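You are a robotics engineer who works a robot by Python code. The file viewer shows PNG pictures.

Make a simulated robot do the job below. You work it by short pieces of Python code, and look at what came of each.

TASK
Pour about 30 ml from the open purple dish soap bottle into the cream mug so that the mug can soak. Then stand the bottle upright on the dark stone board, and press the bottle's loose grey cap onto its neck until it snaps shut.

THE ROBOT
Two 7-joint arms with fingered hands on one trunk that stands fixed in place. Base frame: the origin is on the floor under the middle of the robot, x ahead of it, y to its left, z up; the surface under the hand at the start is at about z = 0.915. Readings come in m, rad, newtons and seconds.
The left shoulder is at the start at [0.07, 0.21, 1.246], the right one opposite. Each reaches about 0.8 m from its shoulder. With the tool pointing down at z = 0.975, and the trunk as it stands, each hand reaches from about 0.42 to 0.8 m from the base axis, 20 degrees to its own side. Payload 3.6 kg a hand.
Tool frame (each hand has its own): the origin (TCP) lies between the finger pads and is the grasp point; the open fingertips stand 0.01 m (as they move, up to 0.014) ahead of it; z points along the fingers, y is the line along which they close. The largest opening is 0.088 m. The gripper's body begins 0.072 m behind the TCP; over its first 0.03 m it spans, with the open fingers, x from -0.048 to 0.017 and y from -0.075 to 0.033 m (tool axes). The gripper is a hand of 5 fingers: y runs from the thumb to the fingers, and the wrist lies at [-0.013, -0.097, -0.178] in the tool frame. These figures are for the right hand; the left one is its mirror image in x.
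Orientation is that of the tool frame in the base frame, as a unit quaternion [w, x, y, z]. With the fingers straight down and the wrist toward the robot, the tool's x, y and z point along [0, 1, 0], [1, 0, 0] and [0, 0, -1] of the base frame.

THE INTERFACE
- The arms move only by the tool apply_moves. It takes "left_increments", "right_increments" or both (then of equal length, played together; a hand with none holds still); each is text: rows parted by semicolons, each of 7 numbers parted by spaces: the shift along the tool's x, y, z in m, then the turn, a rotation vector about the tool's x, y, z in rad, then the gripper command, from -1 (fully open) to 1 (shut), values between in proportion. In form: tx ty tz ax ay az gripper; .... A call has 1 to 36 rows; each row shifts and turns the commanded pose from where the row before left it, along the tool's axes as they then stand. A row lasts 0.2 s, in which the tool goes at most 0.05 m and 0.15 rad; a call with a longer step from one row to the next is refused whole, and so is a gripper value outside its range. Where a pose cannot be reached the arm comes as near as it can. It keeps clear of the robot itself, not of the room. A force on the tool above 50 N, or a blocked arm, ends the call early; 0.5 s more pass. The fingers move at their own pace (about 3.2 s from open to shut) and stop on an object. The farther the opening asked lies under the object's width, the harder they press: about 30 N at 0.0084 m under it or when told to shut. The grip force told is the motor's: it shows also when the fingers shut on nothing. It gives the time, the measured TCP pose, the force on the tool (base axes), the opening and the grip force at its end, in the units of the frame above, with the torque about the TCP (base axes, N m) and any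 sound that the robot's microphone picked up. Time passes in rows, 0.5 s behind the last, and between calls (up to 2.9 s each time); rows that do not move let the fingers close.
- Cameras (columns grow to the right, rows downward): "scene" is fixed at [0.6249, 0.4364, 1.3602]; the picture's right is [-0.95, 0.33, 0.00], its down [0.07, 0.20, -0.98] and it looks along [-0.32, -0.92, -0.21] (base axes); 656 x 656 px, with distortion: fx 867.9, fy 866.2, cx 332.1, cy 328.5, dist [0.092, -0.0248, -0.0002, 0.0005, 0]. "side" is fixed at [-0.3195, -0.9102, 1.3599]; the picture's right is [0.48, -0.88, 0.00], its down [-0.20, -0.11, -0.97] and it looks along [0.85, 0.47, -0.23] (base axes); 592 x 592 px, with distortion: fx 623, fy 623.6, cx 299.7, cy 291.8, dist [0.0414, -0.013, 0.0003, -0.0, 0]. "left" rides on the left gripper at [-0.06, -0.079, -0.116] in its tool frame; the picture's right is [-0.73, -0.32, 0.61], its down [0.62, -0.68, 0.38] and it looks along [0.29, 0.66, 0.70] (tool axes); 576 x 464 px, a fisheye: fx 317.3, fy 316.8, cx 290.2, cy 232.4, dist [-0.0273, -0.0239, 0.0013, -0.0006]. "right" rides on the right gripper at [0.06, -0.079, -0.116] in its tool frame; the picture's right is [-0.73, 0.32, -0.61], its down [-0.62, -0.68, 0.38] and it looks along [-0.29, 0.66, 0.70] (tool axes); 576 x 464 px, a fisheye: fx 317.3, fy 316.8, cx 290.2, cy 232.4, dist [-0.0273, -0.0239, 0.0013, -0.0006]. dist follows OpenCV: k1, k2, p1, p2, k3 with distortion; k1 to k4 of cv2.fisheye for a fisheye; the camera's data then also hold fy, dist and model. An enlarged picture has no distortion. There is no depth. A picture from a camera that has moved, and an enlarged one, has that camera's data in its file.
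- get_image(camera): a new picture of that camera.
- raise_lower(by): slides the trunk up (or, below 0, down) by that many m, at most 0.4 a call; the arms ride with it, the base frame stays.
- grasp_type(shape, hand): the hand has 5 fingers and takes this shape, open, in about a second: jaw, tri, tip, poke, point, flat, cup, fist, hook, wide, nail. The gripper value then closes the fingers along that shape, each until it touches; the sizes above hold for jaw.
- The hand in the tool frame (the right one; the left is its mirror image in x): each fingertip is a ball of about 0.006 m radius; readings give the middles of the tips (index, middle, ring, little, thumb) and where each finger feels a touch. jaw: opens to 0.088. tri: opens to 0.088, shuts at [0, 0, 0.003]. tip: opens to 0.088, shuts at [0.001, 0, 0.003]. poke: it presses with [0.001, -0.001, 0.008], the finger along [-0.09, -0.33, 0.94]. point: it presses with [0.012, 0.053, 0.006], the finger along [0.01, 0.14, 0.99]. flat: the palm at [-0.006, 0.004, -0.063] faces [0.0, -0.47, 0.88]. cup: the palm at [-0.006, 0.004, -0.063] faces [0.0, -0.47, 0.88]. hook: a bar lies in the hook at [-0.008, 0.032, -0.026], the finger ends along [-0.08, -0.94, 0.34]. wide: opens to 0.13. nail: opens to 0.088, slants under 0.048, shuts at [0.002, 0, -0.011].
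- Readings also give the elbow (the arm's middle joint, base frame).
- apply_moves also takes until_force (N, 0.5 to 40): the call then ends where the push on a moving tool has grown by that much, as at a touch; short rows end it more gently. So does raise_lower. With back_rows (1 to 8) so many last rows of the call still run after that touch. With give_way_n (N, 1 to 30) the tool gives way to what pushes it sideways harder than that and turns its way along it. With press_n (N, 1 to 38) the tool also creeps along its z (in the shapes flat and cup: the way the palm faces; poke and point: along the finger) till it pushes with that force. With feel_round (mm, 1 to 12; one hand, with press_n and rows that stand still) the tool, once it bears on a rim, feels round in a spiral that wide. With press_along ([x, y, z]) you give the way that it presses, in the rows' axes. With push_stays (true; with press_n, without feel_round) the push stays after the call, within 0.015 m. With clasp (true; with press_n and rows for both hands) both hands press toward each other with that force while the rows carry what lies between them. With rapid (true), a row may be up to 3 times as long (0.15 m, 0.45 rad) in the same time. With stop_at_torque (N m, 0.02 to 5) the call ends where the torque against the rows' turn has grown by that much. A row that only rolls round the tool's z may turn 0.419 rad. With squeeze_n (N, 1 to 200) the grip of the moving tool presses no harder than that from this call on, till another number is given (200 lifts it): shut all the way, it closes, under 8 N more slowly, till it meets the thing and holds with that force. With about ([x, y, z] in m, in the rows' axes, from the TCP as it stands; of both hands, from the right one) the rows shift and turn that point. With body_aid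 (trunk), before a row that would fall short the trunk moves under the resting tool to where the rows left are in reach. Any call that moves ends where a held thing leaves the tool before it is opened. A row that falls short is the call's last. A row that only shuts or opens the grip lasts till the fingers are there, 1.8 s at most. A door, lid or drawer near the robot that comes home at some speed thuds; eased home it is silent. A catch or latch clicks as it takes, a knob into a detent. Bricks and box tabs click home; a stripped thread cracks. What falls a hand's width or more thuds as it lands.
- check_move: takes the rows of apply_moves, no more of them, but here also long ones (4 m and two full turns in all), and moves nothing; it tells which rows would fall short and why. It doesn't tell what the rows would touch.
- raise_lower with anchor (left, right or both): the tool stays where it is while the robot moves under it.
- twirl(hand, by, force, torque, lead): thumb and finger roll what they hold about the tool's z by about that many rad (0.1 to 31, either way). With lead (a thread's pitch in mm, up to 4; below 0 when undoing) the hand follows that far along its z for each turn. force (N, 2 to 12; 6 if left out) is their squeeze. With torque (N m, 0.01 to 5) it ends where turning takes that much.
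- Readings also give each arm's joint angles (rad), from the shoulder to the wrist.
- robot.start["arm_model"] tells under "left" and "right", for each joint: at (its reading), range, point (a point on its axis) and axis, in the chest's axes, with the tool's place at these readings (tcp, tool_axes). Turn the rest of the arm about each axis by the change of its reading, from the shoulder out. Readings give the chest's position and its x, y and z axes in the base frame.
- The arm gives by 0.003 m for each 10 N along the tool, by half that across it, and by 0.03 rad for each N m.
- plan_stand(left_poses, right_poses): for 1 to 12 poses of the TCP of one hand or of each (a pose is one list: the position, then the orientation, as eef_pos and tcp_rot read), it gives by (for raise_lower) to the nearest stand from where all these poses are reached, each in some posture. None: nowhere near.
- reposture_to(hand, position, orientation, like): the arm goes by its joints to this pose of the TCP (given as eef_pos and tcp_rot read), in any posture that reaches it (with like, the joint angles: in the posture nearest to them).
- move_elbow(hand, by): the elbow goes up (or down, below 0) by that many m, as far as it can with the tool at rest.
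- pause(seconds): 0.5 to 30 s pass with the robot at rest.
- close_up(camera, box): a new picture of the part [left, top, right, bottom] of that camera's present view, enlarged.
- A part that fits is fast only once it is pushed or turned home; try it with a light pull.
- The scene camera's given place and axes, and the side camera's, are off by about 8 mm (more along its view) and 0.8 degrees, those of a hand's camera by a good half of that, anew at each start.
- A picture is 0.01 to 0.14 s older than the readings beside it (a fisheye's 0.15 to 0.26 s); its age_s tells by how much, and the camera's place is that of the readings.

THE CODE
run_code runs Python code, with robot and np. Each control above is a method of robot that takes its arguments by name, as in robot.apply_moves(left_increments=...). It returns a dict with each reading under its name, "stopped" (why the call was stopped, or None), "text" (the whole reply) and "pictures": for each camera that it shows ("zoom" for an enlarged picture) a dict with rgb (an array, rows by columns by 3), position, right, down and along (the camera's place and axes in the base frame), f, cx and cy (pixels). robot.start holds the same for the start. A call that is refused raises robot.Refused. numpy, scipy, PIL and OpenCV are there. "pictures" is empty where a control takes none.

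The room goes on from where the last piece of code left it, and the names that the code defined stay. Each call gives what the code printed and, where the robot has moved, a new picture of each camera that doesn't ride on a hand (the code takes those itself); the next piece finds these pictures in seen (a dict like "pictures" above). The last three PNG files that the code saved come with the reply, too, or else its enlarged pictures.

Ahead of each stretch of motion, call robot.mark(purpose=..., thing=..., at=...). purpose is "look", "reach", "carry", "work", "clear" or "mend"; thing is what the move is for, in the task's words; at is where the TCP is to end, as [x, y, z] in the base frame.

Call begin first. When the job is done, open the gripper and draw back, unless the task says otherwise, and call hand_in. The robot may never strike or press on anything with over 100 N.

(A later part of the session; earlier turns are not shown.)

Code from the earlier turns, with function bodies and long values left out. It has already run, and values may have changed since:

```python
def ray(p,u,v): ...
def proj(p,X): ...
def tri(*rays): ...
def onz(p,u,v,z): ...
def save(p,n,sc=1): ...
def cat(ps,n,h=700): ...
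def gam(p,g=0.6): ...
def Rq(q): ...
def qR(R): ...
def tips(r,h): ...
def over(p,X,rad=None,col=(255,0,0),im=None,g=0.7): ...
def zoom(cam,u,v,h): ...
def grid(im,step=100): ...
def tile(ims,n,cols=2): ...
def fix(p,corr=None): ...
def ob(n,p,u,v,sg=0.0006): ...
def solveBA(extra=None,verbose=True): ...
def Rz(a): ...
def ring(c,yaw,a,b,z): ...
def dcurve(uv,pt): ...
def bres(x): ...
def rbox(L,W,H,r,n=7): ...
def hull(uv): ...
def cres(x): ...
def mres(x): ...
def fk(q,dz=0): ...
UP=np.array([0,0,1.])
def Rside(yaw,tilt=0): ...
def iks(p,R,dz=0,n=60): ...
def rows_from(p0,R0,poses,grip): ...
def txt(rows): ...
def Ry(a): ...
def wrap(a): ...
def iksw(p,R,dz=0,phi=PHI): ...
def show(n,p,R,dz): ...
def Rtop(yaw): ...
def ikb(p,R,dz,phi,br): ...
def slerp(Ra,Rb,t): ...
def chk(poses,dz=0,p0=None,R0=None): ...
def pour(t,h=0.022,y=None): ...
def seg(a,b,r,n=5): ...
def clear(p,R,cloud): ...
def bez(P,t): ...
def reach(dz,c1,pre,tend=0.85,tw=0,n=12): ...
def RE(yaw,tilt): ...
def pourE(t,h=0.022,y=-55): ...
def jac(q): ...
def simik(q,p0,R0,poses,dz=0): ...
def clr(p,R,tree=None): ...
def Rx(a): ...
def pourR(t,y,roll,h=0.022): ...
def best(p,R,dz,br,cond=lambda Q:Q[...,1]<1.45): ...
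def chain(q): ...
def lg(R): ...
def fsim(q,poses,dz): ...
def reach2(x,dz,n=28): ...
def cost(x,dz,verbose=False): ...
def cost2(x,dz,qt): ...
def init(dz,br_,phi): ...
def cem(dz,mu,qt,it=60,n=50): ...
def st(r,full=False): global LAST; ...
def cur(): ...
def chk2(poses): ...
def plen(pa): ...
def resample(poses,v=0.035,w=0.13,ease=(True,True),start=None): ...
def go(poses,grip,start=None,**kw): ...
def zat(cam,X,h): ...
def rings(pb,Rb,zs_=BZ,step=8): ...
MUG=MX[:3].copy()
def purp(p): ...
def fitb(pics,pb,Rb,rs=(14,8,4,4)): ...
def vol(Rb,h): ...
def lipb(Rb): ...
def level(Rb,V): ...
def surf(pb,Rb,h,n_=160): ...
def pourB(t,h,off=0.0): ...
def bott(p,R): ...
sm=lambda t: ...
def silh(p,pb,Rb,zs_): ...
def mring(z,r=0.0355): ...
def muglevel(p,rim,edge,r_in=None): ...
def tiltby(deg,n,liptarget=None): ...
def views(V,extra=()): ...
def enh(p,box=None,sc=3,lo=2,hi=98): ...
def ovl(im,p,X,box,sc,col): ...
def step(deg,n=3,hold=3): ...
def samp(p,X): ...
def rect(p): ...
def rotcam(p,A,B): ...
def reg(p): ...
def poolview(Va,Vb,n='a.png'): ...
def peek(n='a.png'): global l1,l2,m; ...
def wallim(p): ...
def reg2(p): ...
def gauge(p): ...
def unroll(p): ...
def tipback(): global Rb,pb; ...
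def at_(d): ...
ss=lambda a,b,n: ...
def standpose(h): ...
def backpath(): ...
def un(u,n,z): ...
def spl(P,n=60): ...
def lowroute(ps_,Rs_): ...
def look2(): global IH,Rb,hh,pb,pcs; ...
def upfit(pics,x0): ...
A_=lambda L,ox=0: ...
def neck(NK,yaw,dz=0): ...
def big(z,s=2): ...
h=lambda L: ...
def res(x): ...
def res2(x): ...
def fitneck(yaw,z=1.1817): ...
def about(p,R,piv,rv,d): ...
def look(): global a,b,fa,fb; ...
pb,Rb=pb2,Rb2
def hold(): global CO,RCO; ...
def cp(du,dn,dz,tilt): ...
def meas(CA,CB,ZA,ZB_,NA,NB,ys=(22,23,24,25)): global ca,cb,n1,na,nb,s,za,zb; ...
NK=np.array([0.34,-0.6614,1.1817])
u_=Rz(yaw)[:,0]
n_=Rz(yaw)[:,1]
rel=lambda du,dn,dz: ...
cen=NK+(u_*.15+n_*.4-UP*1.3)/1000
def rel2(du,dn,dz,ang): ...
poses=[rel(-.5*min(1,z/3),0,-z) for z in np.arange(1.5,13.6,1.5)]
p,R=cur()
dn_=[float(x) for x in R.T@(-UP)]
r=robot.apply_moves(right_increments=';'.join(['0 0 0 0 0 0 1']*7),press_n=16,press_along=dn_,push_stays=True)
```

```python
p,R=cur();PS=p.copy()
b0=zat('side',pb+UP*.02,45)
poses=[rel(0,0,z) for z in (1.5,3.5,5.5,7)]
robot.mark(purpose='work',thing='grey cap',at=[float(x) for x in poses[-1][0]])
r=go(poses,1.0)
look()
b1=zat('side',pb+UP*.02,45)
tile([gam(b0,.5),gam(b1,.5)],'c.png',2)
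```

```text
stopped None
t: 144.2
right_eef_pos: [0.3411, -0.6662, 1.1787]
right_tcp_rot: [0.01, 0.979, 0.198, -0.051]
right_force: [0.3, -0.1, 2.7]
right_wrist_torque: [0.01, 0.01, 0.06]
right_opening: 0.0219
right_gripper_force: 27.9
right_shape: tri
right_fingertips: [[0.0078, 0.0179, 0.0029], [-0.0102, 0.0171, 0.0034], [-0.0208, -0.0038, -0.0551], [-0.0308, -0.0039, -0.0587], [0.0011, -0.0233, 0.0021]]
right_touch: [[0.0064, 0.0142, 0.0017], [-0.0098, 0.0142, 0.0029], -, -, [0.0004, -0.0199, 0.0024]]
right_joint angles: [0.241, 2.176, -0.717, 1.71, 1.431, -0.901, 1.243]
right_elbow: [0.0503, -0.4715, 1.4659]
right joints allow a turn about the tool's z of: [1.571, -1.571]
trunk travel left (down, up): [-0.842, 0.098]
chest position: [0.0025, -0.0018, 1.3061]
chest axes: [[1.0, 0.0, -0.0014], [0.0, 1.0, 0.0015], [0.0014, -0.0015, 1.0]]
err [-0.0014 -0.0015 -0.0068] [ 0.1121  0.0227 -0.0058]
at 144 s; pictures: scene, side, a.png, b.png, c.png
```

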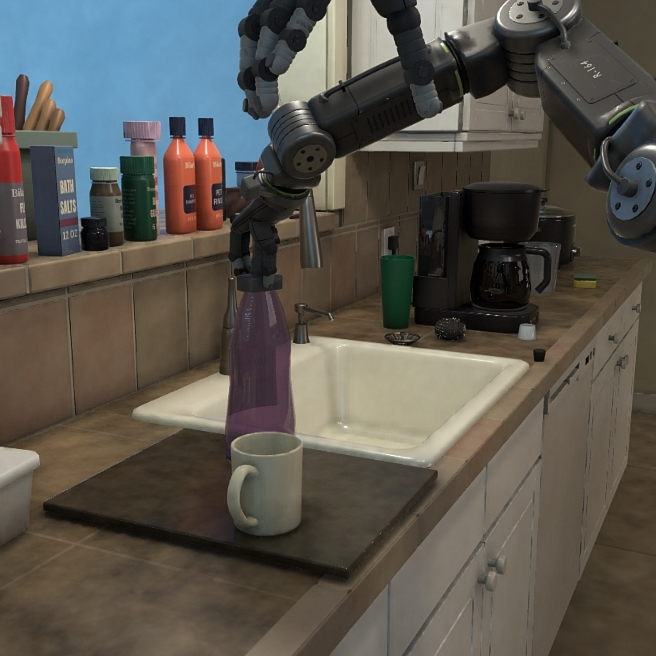

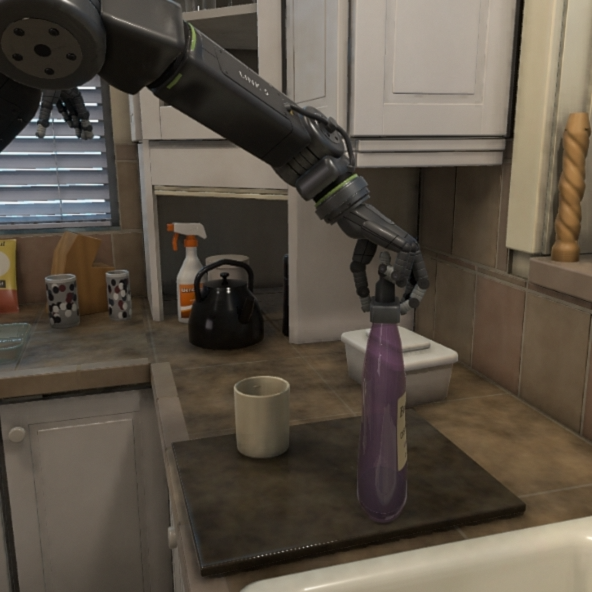

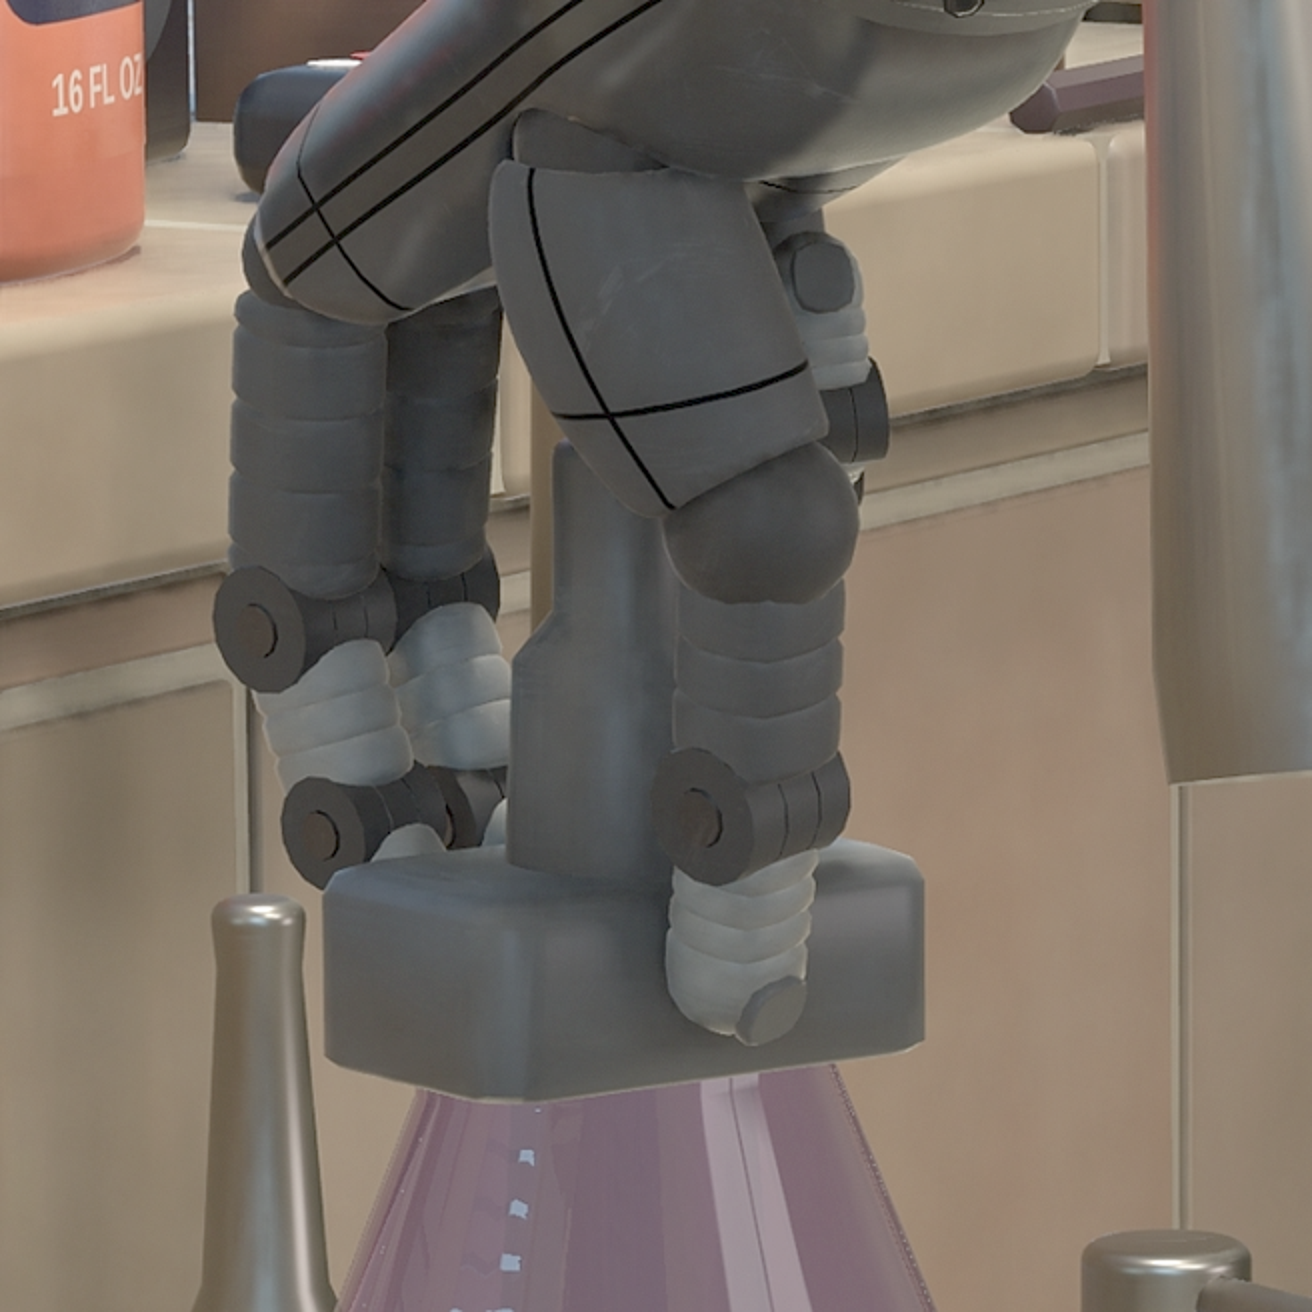

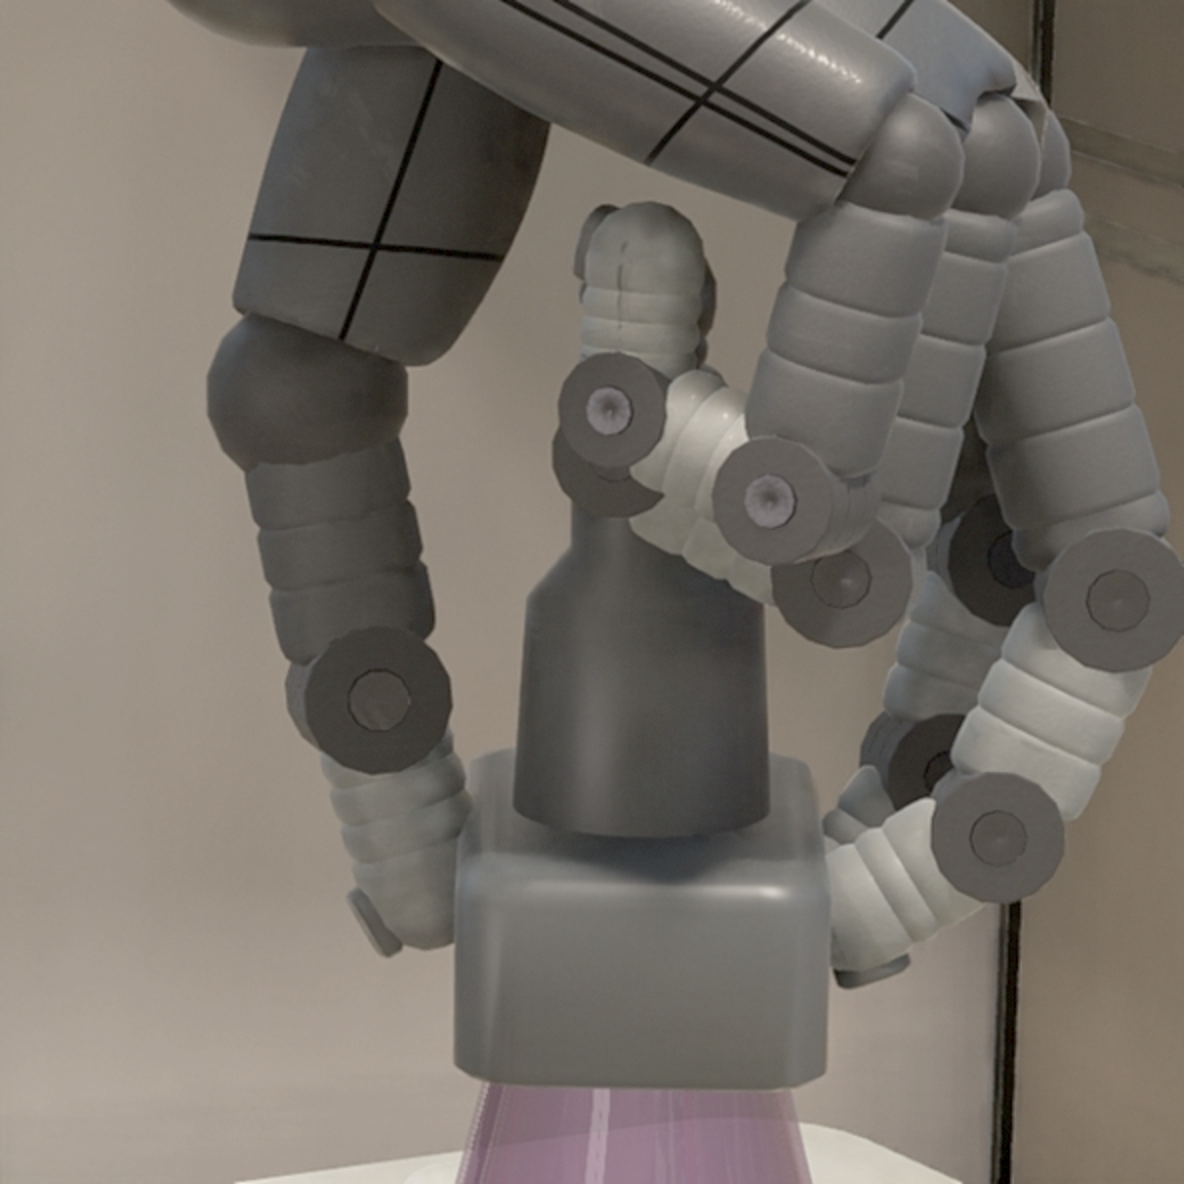

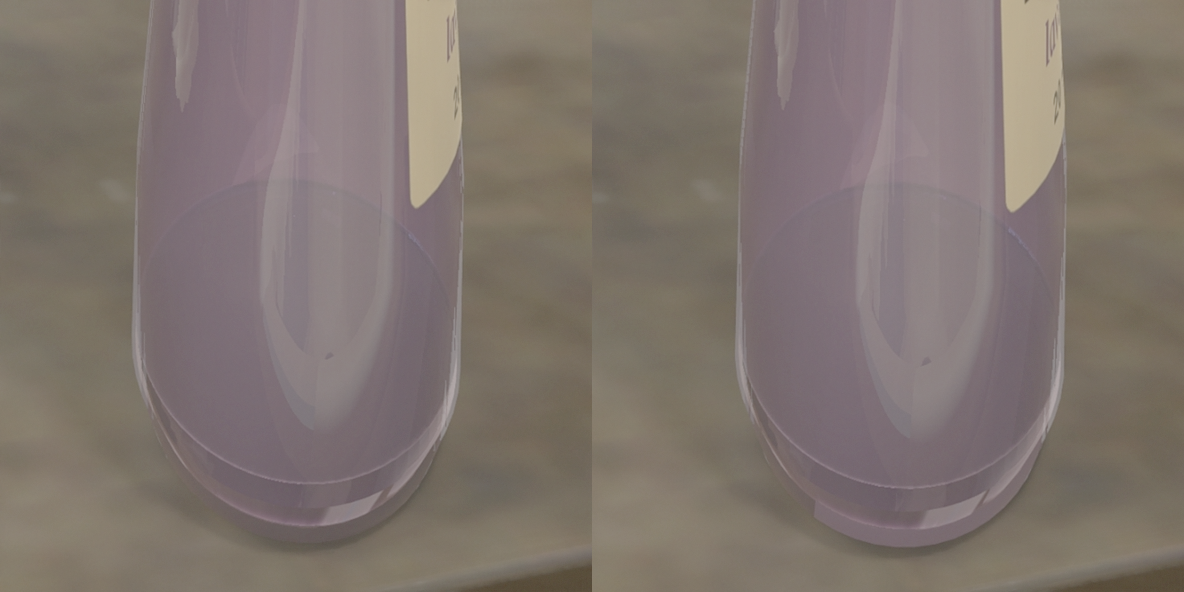

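```python
p,R=cur()
poses=[rel(0,0,z) for z in (2,4,6,7.5)]
robot.mark(purpose='work',thing='grey cap',at=[float(x) for x in poses[-1][0]])
r=go(poses,1.0)
look()
b2=zat('side',pb+UP*.02,45)
A=zat('scene',pb+UP*.125,115);B_=zat('side',pb+UP*.125,125)
pb2,Rb2=fitb([A,B_],pb,Rb)
print(pb2,Rb2[:,2],np.degrees(np.arctan2(Rb2[1,0],Rb2[0,0])),pb2+Rb2[:,2]*.2512)
tile([gam(b1,.5),gam(b2,.5)],'c.png',2)
```

```text
stopped None
t: 145.6
right_eef_pos: [0.3416, -0.6673, 1.1845]
right_tcp_rot: [0.01, 0.979, 0.198, -0.051]
right_force: [-0.3, 0.6, -0.6]
right_wrist_torque: [-0.02, 0.0, 0.02]
right_opening: 0.0214
right_gripper_force: 28.0
right_shape: tri
right_fingertips: [[0.0087, 0.0172, 0.0026], [-0.0073, 0.0173, 0.003], [-0.0208, -0.0038, -0.0551], [-0.0308, -0.0039, -0.0587], [0.0011, -0.0233, 0.0021]]
right_touch: [[0.0081, 0.0146, 0.0022], [-0.0068, 0.014, 0.0032], -, -, [0.0007, -0.0196, 0.0015]]
right_joint angles: [0.248, 2.187, -0.712, 1.712, 1.443, -0.911, 1.232]
right_elbow: [0.0513, -0.4726, 1.4709]
right joints allow a turn about the tool's z of: [1.571, -1.571]
trunk travel left (down, up): [-0.842, 0.098]
chest position: [0.0021, -0.0025, 1.3058]
chest axes: [[1.0, 0.0, -0.0019], [0.0, 1.0, 0.0021], [0.0019, -0.0021, 1.0]]
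err [ 0.0005 -0.0011 -0.0017] [0. 0. 0.]
fit n [98, 112] med px 0.48
[ 0.3433 -0.6608  0.9359] [-0.0181 -0.0033  0.9998] 23.150282963164504 [ 0.3387 -0.6617  1.1871]
at 146 s; pictures: scene, side, a.png, b.png, c.png
```

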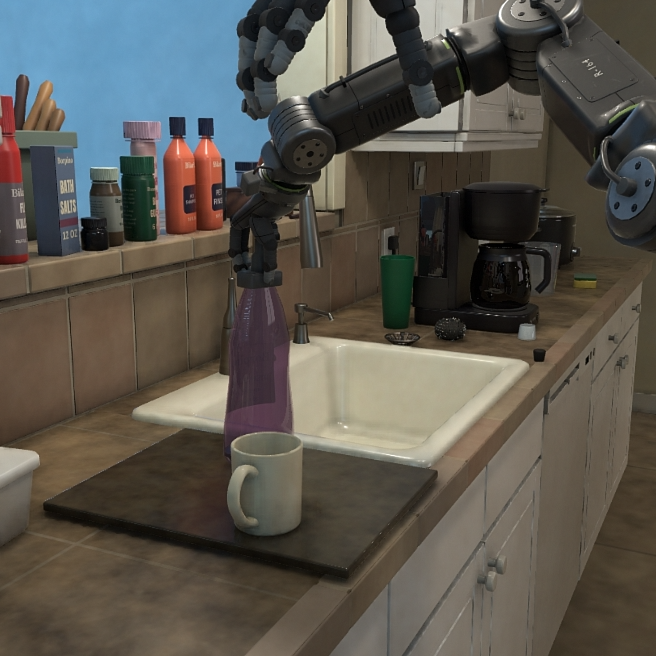

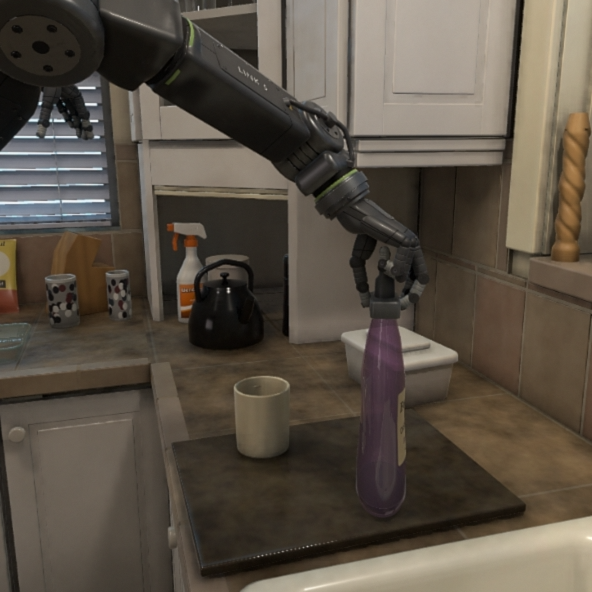

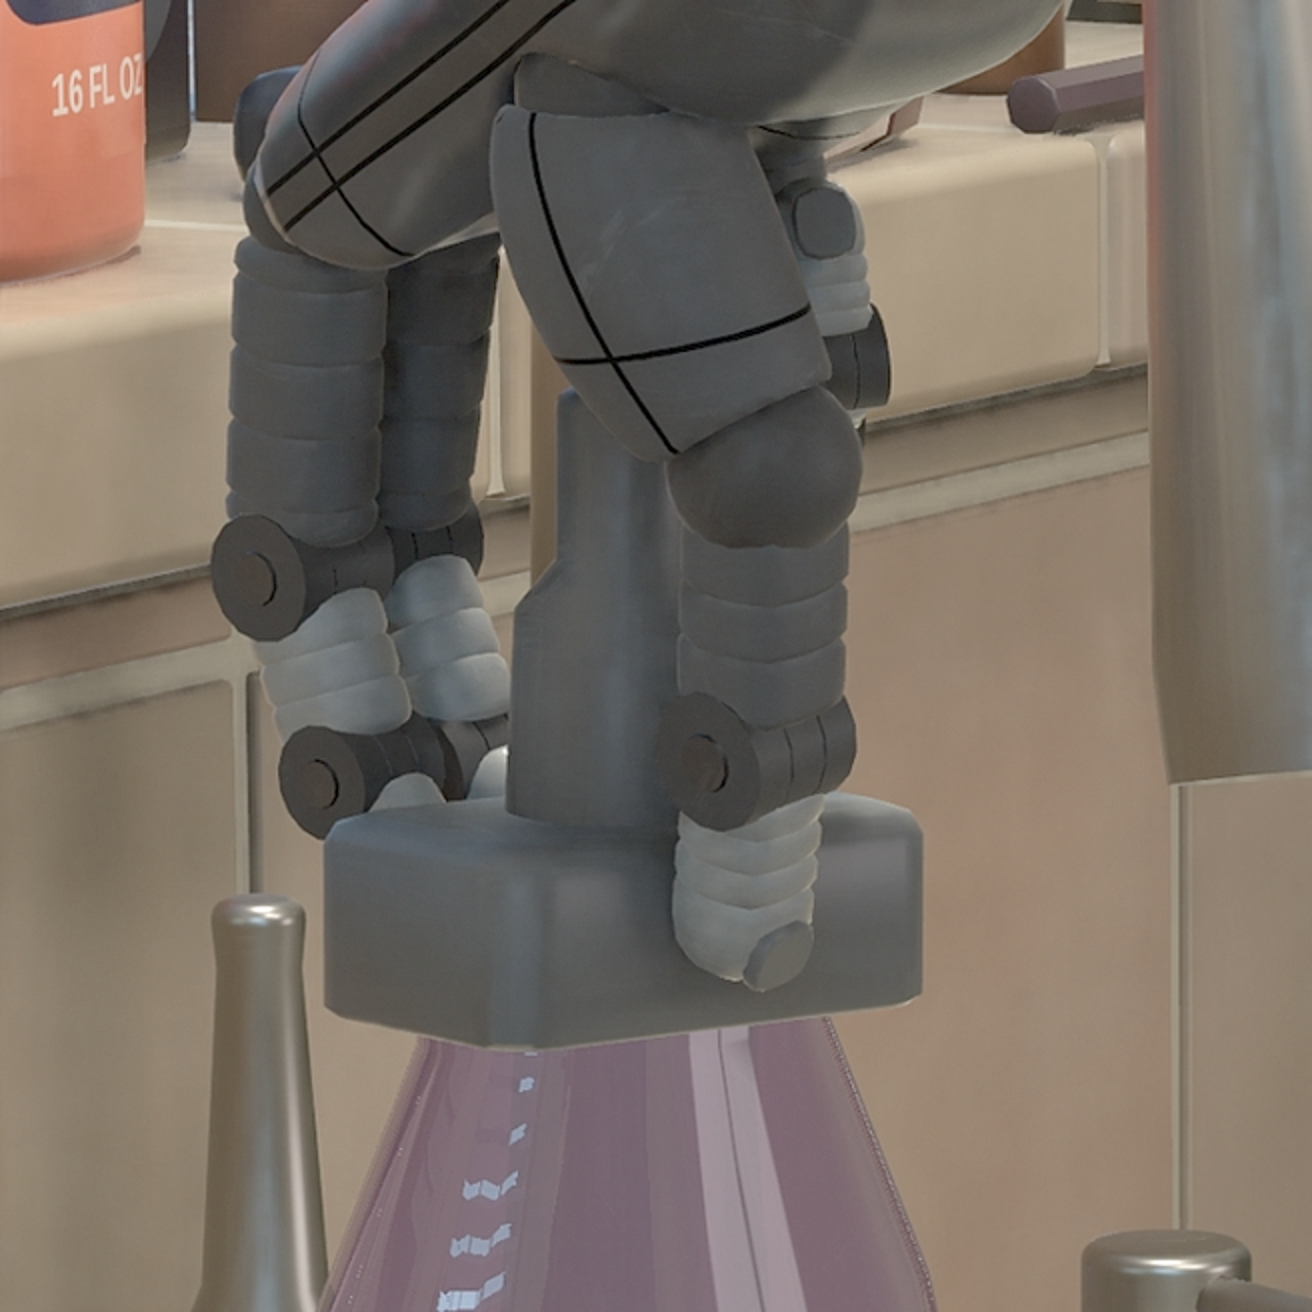

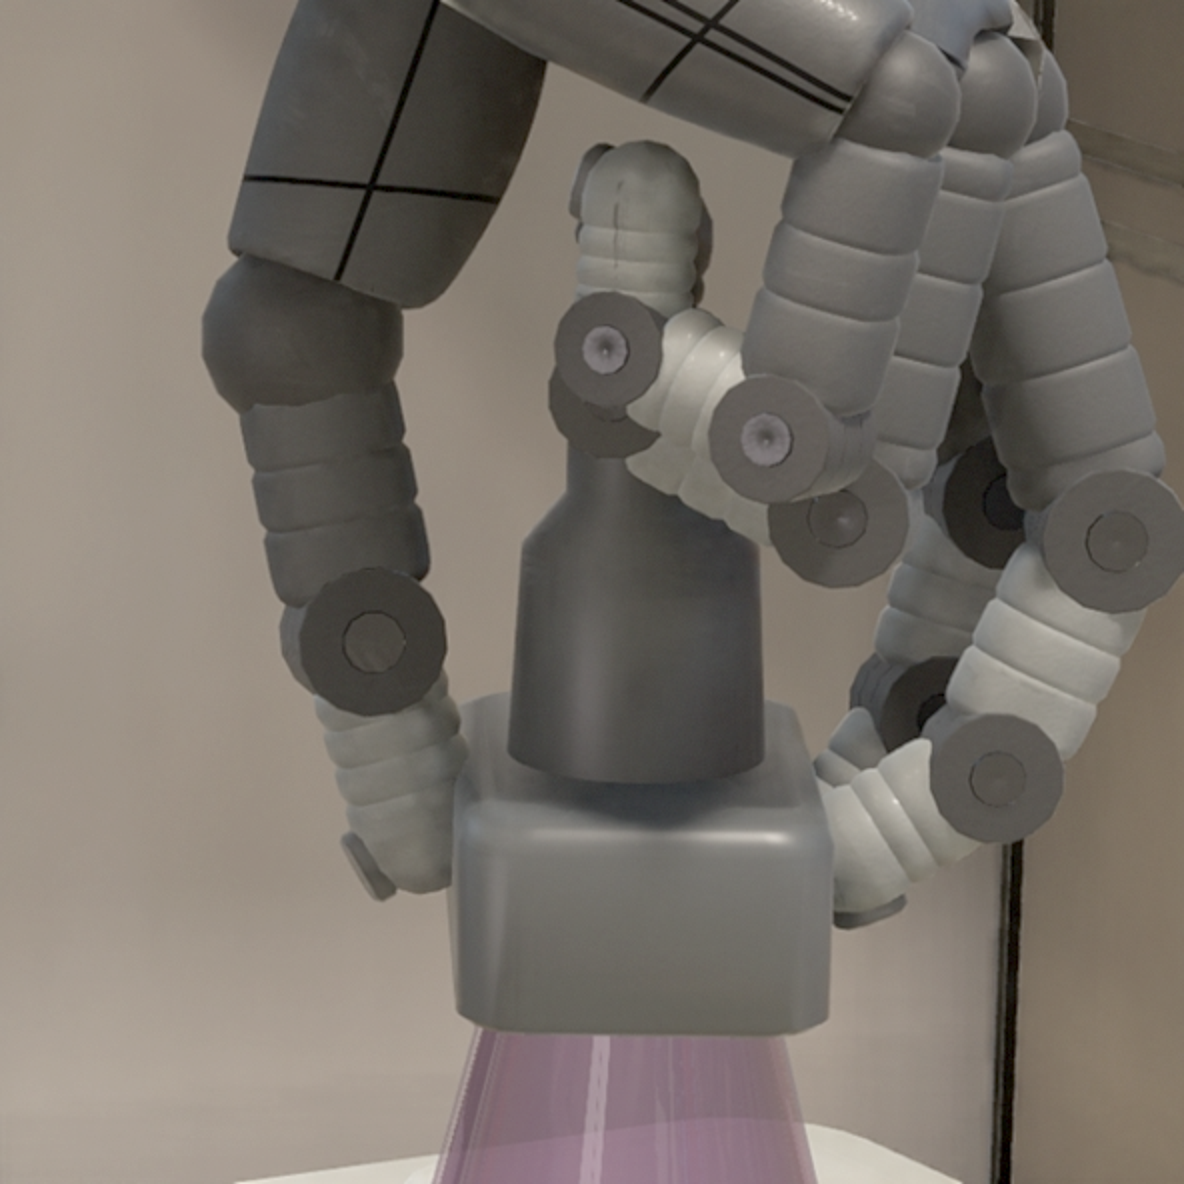

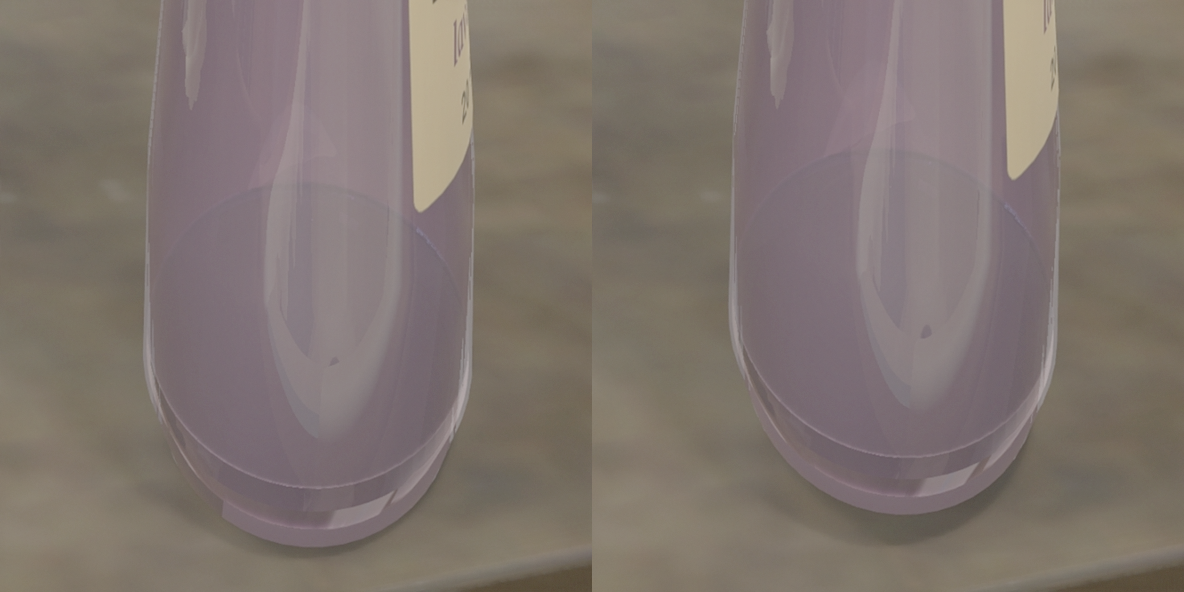

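```python
p,R=cur()
poses=[rel(.25*z/1.5,0,-z) for z in (1.5,3,4.3,5.3,5.9)]
robot.mark(purpose='carry',thing='purple dish soap bottle',at=[float(x) for x in poses[-1][0]])
r=go(poses,1.0,until_force=3)
A=zat('scene',pb+UP*.125,115);B_=zat('side',pb+UP*.125,125)
pb2,Rb2=fitb([A,B_],pb,Rb)
print(pb2,Rb2[:,2],np.degrees(np.arctan2(Rb2[1,0],Rb2[0,0])))
if pb2[2]<0.9322 and np.linalg.norm(Rb2[:2,2]-Rb[:2,2])<0.025:
    p,R=cur()
    robot.mark(purpose='clear',thing='grey cap',at=[float(x) for x in p])
    r=go([(p,R)],-0.4)
look()
```

```text
stopped None
t: 147.4
right_eef_pos: [0.3413, -0.6672, 1.1795]
right_tcp_rot: [0.01, 0.979, 0.198, -0.051]
right_force: [0.9, 0.5, 3.2]
right_wrist_torque: [-0.01, 0.0, -0.01]
right_opening: 0.0214
right_gripper_force: 28.2
right_shape: tri
right_fingertips: [[0.0087, 0.0172, 0.0026], [-0.0073, 0.0173, 0.003], [-0.0208, -0.0038, -0.0551], [-0.0308, -0.0039, -0.0587], [0.0011, -0.0233, 0.0021]]
right_touch: [[0.0089, 0.0138, 0.0038], [-0.0062, 0.0138, 0.003], -, -, [0.0009, -0.0208, 0.0021]]
right_joint angles: [0.241, 2.176, -0.712, 1.712, 1.429, -0.906, 1.244]
right_elbow: [0.0518, -0.4757, 1.4689]
right joints allow a turn about the tool's z of: [1.571, -1.571]
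trunk travel left (down, up): [-0.842, 0.098]
chest position: [0.0025, -0.0022, 1.3076]
chest axes: [[1.0, 0.0, -0.0018], [0.0, 1.0, 0.0016], [0.0018, -0.0016, 1.0]]
err [-0.0012 -0.0003  0.0009] [0. 0. 0.]
fit n [99, 106] med px 0.49
[ 0.3441 -0.66    0.9315] [-0.0153 -0.005   0.9999] 23.519092389602868
stopped None
t: 149.3
right_eef_pos: [0.3411, -0.6668, 1.1786]
right_tcp_rot: [0.01, 0.979, 0.198, -0.051]
right_force: [-1.1, -0.4, -0.1]
right_mean force: [0.19, 0.07, 0.83]
right_wrist_torque: [0.01, 0.01, -0.02]
right_opening: 0.0626
right_gripper_force: 0.0
right_shape: tri
right_fingertips: [[0.0066, 0.0377, 0.0036], [-0.0075, 0.0362, 0.0028], [-0.0216, -0.0046, -0.047], [-0.0297, -0.0073, -0.0513], [0.0008, -0.0378, 0.0032]]
right_joint angles: [0.243, 2.176, -0.717, 1.714, 1.428, -0.904, 1.246]
right_elbow: [0.0518, -0.4757, 1.4689]
right joints allow a turn about the tool's z of: [1.571, -1.571]
trunk travel left (down, up): [-0.842, 0.098]
chest position: [0.0025, -0.0026, 1.3075]
chest axes: [[1.0, 0.0, -0.0018], [0.0, 1.0, 0.0018], [0.0018, -0.0018, 1.0]]
err [-0.0002  0.0004 -0.0009] [0. 0. 0.]
at 149 s; pictures: scene, side, a.png, b.png
```

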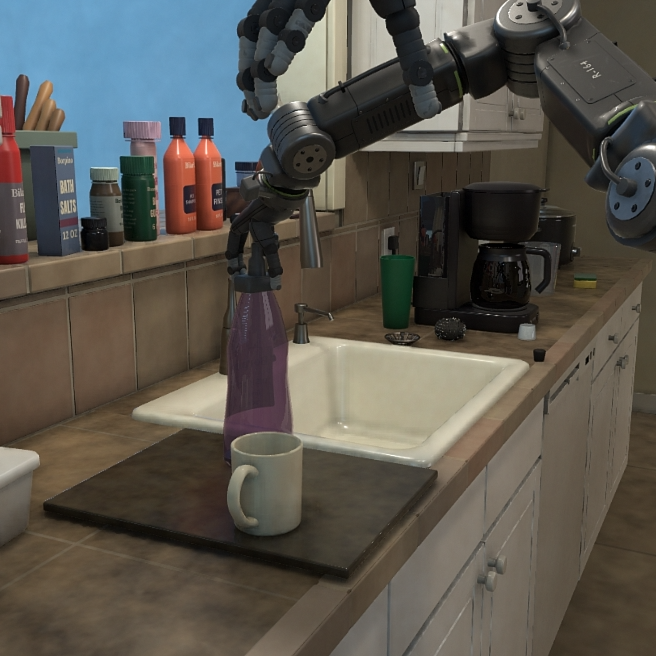

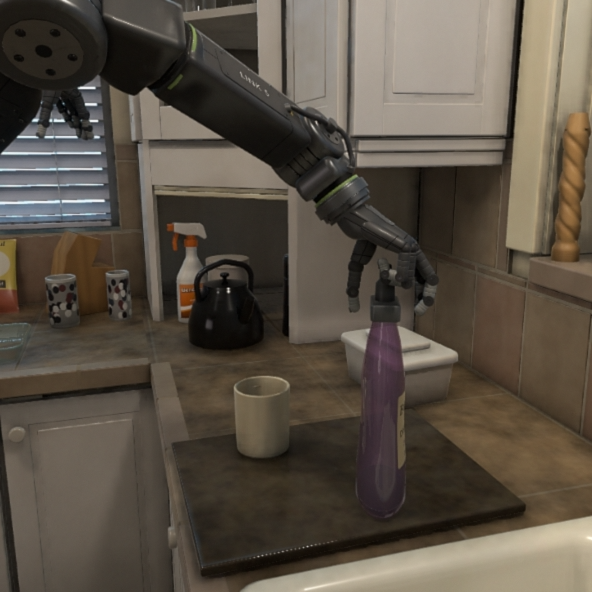

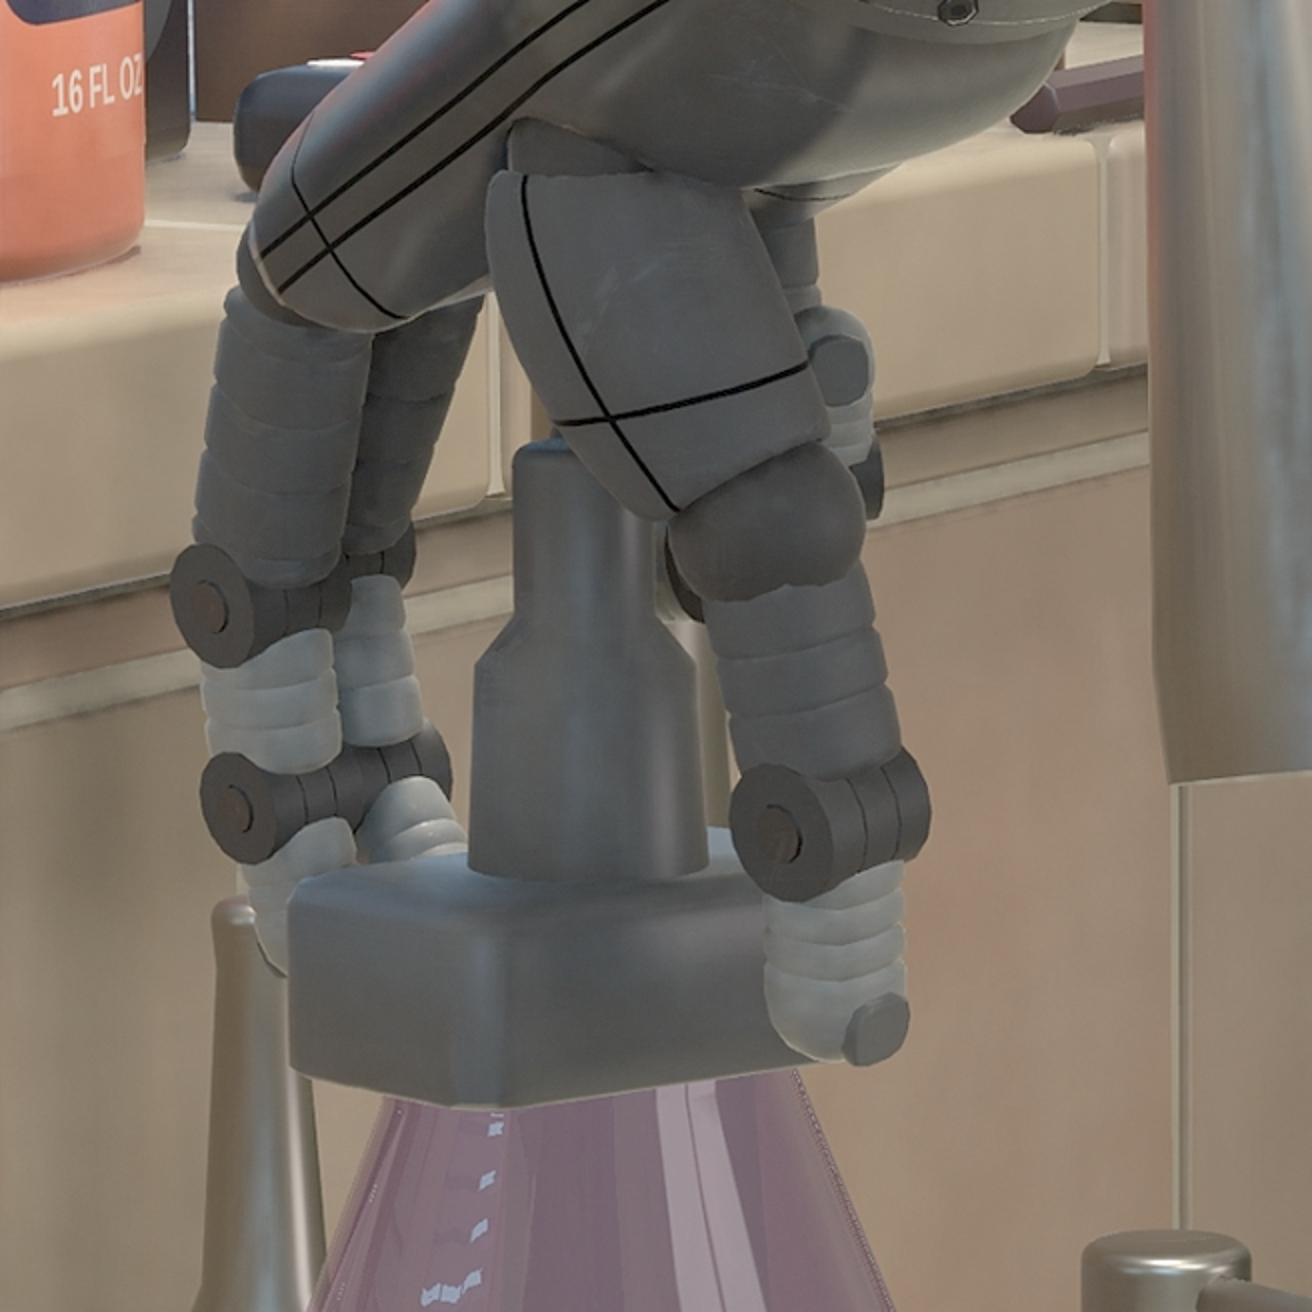

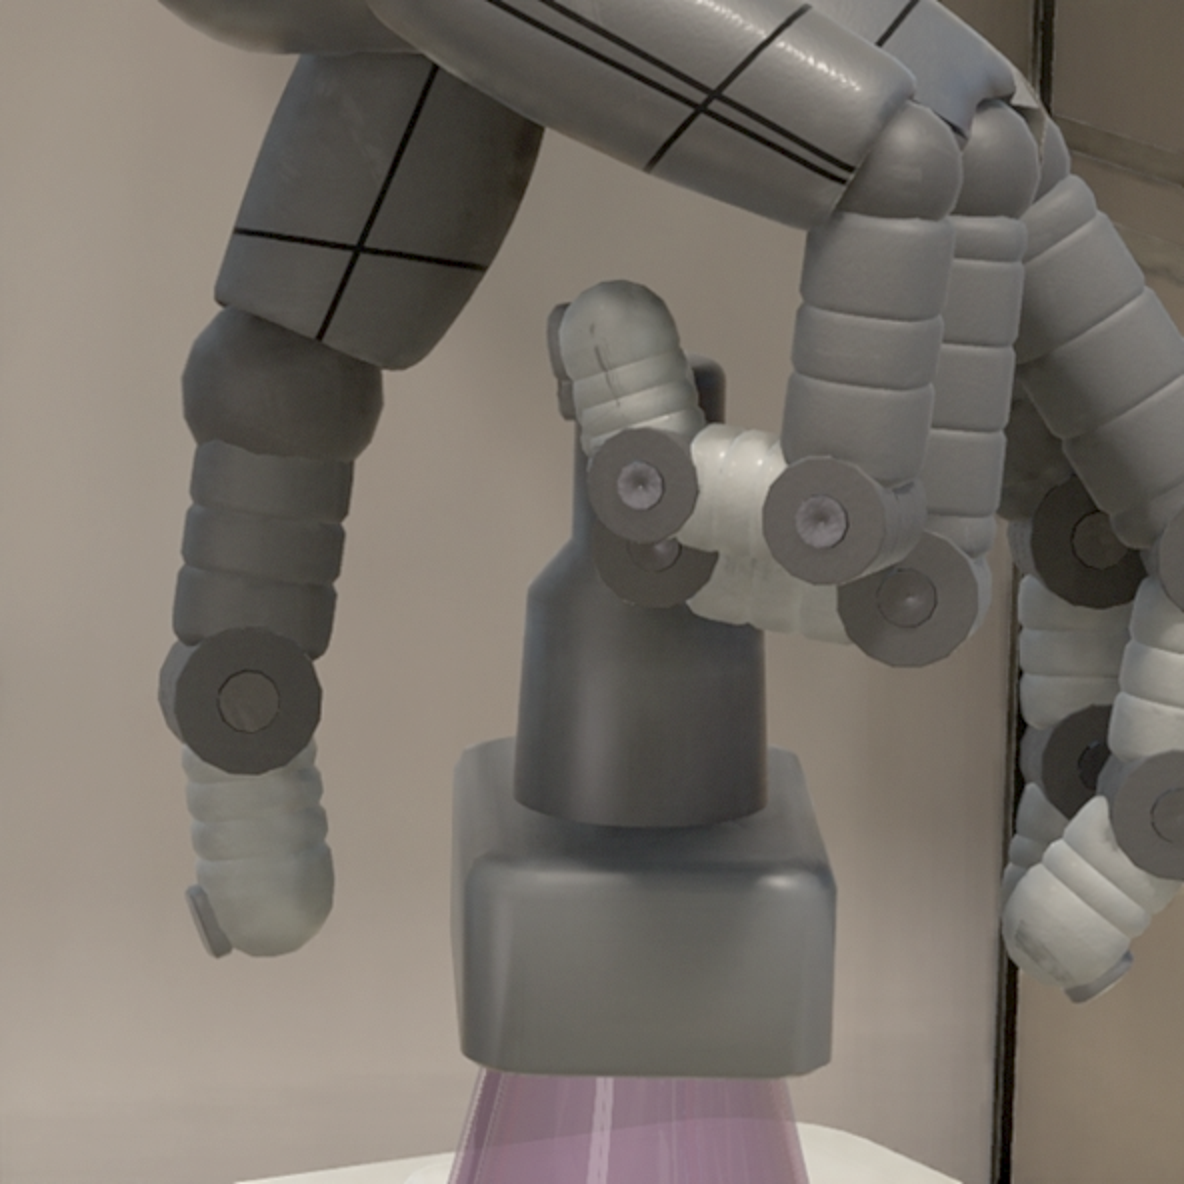

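```python
p,R=cur()
p1=p+UP*.06-u_*.006
pe=p+np.array([0.0,0.09,0.115])
P=[p+(p1-p)*k for k in np.linspace(.1,1,10)]+[bez([p1,p1+UP*.045,pe-np.array([0,.05,.005]),pe],k) for k in np.linspace(0,1,21)[1:]]
path=resample([(q,R) for q in P],v=0.025)
c_=chk2(path);print(c_,[ (q-p).round(3) for q,_ in path])
assert 'every row' in c_
g=[-0.4 if (q-p)[2]<0.06 else -1.0 for q,_ in path]
robot.mark(purpose='clear',thing='grey cap',at=[float(x) for x in pe])
r=go(path,g)
A=zat('scene',pb+UP*.15,135);B_=zat('side',pb+UP*.15+np.array([0,.06,0]),150)
pb2,Rb2=fitb([A,B_],pb2,Rb)
print(pb2,Rb2[:,2],np.degrees(np.arctan2(Rb2[1,0],Rb2[0,0])))
c=robot.get_image(camera='right')['pictures']['right'];c['cam']='right'
c3=zat('right',MUG-UP*.04,50)
tile([gam(A,.6),gam(B_,.6),gam(c,.6),gam(c3,.6)],'a.png',2)
a=zat('scene',NK+UP*0.005,50);b=zat('side',NK+UP*0.005,48)
tile([gam(a,.6),gam(b,.6)],'b.png',2)
```

```text
every row is in reach [array([-0.001, -0.   ,  0.01 ]), array([-0.003, -0.001,  0.029]), array([-0.005, -0.002,  0.054]), array([-0.005,  0.   ,  0.078]), array([-0.004,  0.015,  0.097]), array([-0.002,  0.037,  0.107]), array([-0.001,  0.061,  0.112]), array([-0.   ,  0.08 ,  0.114]), array([0.   , 0.09 , 0.115])]
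stopped None
t: 151.6
right_eef_pos: [0.3405, -0.5769, 1.2954]
right_tcp_rot: [0.011, 0.979, 0.198, -0.052]
right_force: [-1.1, 0.0, 0.2]
right_wrist_torque: [-0.01, 0.02, 0.0]
right_opening: 0.082
right_gripper_force: 0.2
right_shape: tri
right_fingertips: [[0.0066, 0.0497, 0.0018], [-0.0071, 0.0502, 0.0034], [-0.021, -0.0062, -0.0457], [-0.0297, -0.0073, -0.0513], [0.0005, -0.0499, 0.0009]]
right_joint angles: [0.356, 2.368, -0.471, 1.887, 1.621, -1.199, 1.236]
right_elbow: [0.0233, -0.4338, 1.5129]
right joints allow a turn about the tool's z of: [0.698, -1.745]
trunk travel left (down, up): [-0.842, 0.098]
chest position: [0.0024, -0.0018, 1.3076]
chest axes: [[1.0, 0.0, -0.0017], [0.0, 1.0, 0.0012], [0.0017, -0.0012, 1.0]]
err [-0.0006 -0.0001  0.0018] [-0.1348  0.0895  0.0047]
fit n [108, 106] med px 0.49
[ 0.3442 -0.66    0.9314] [-0.0061 -0.0039  1.    ] 23.999435717138727
at 156 s; pictures: scene, side, a.png, b.png
```

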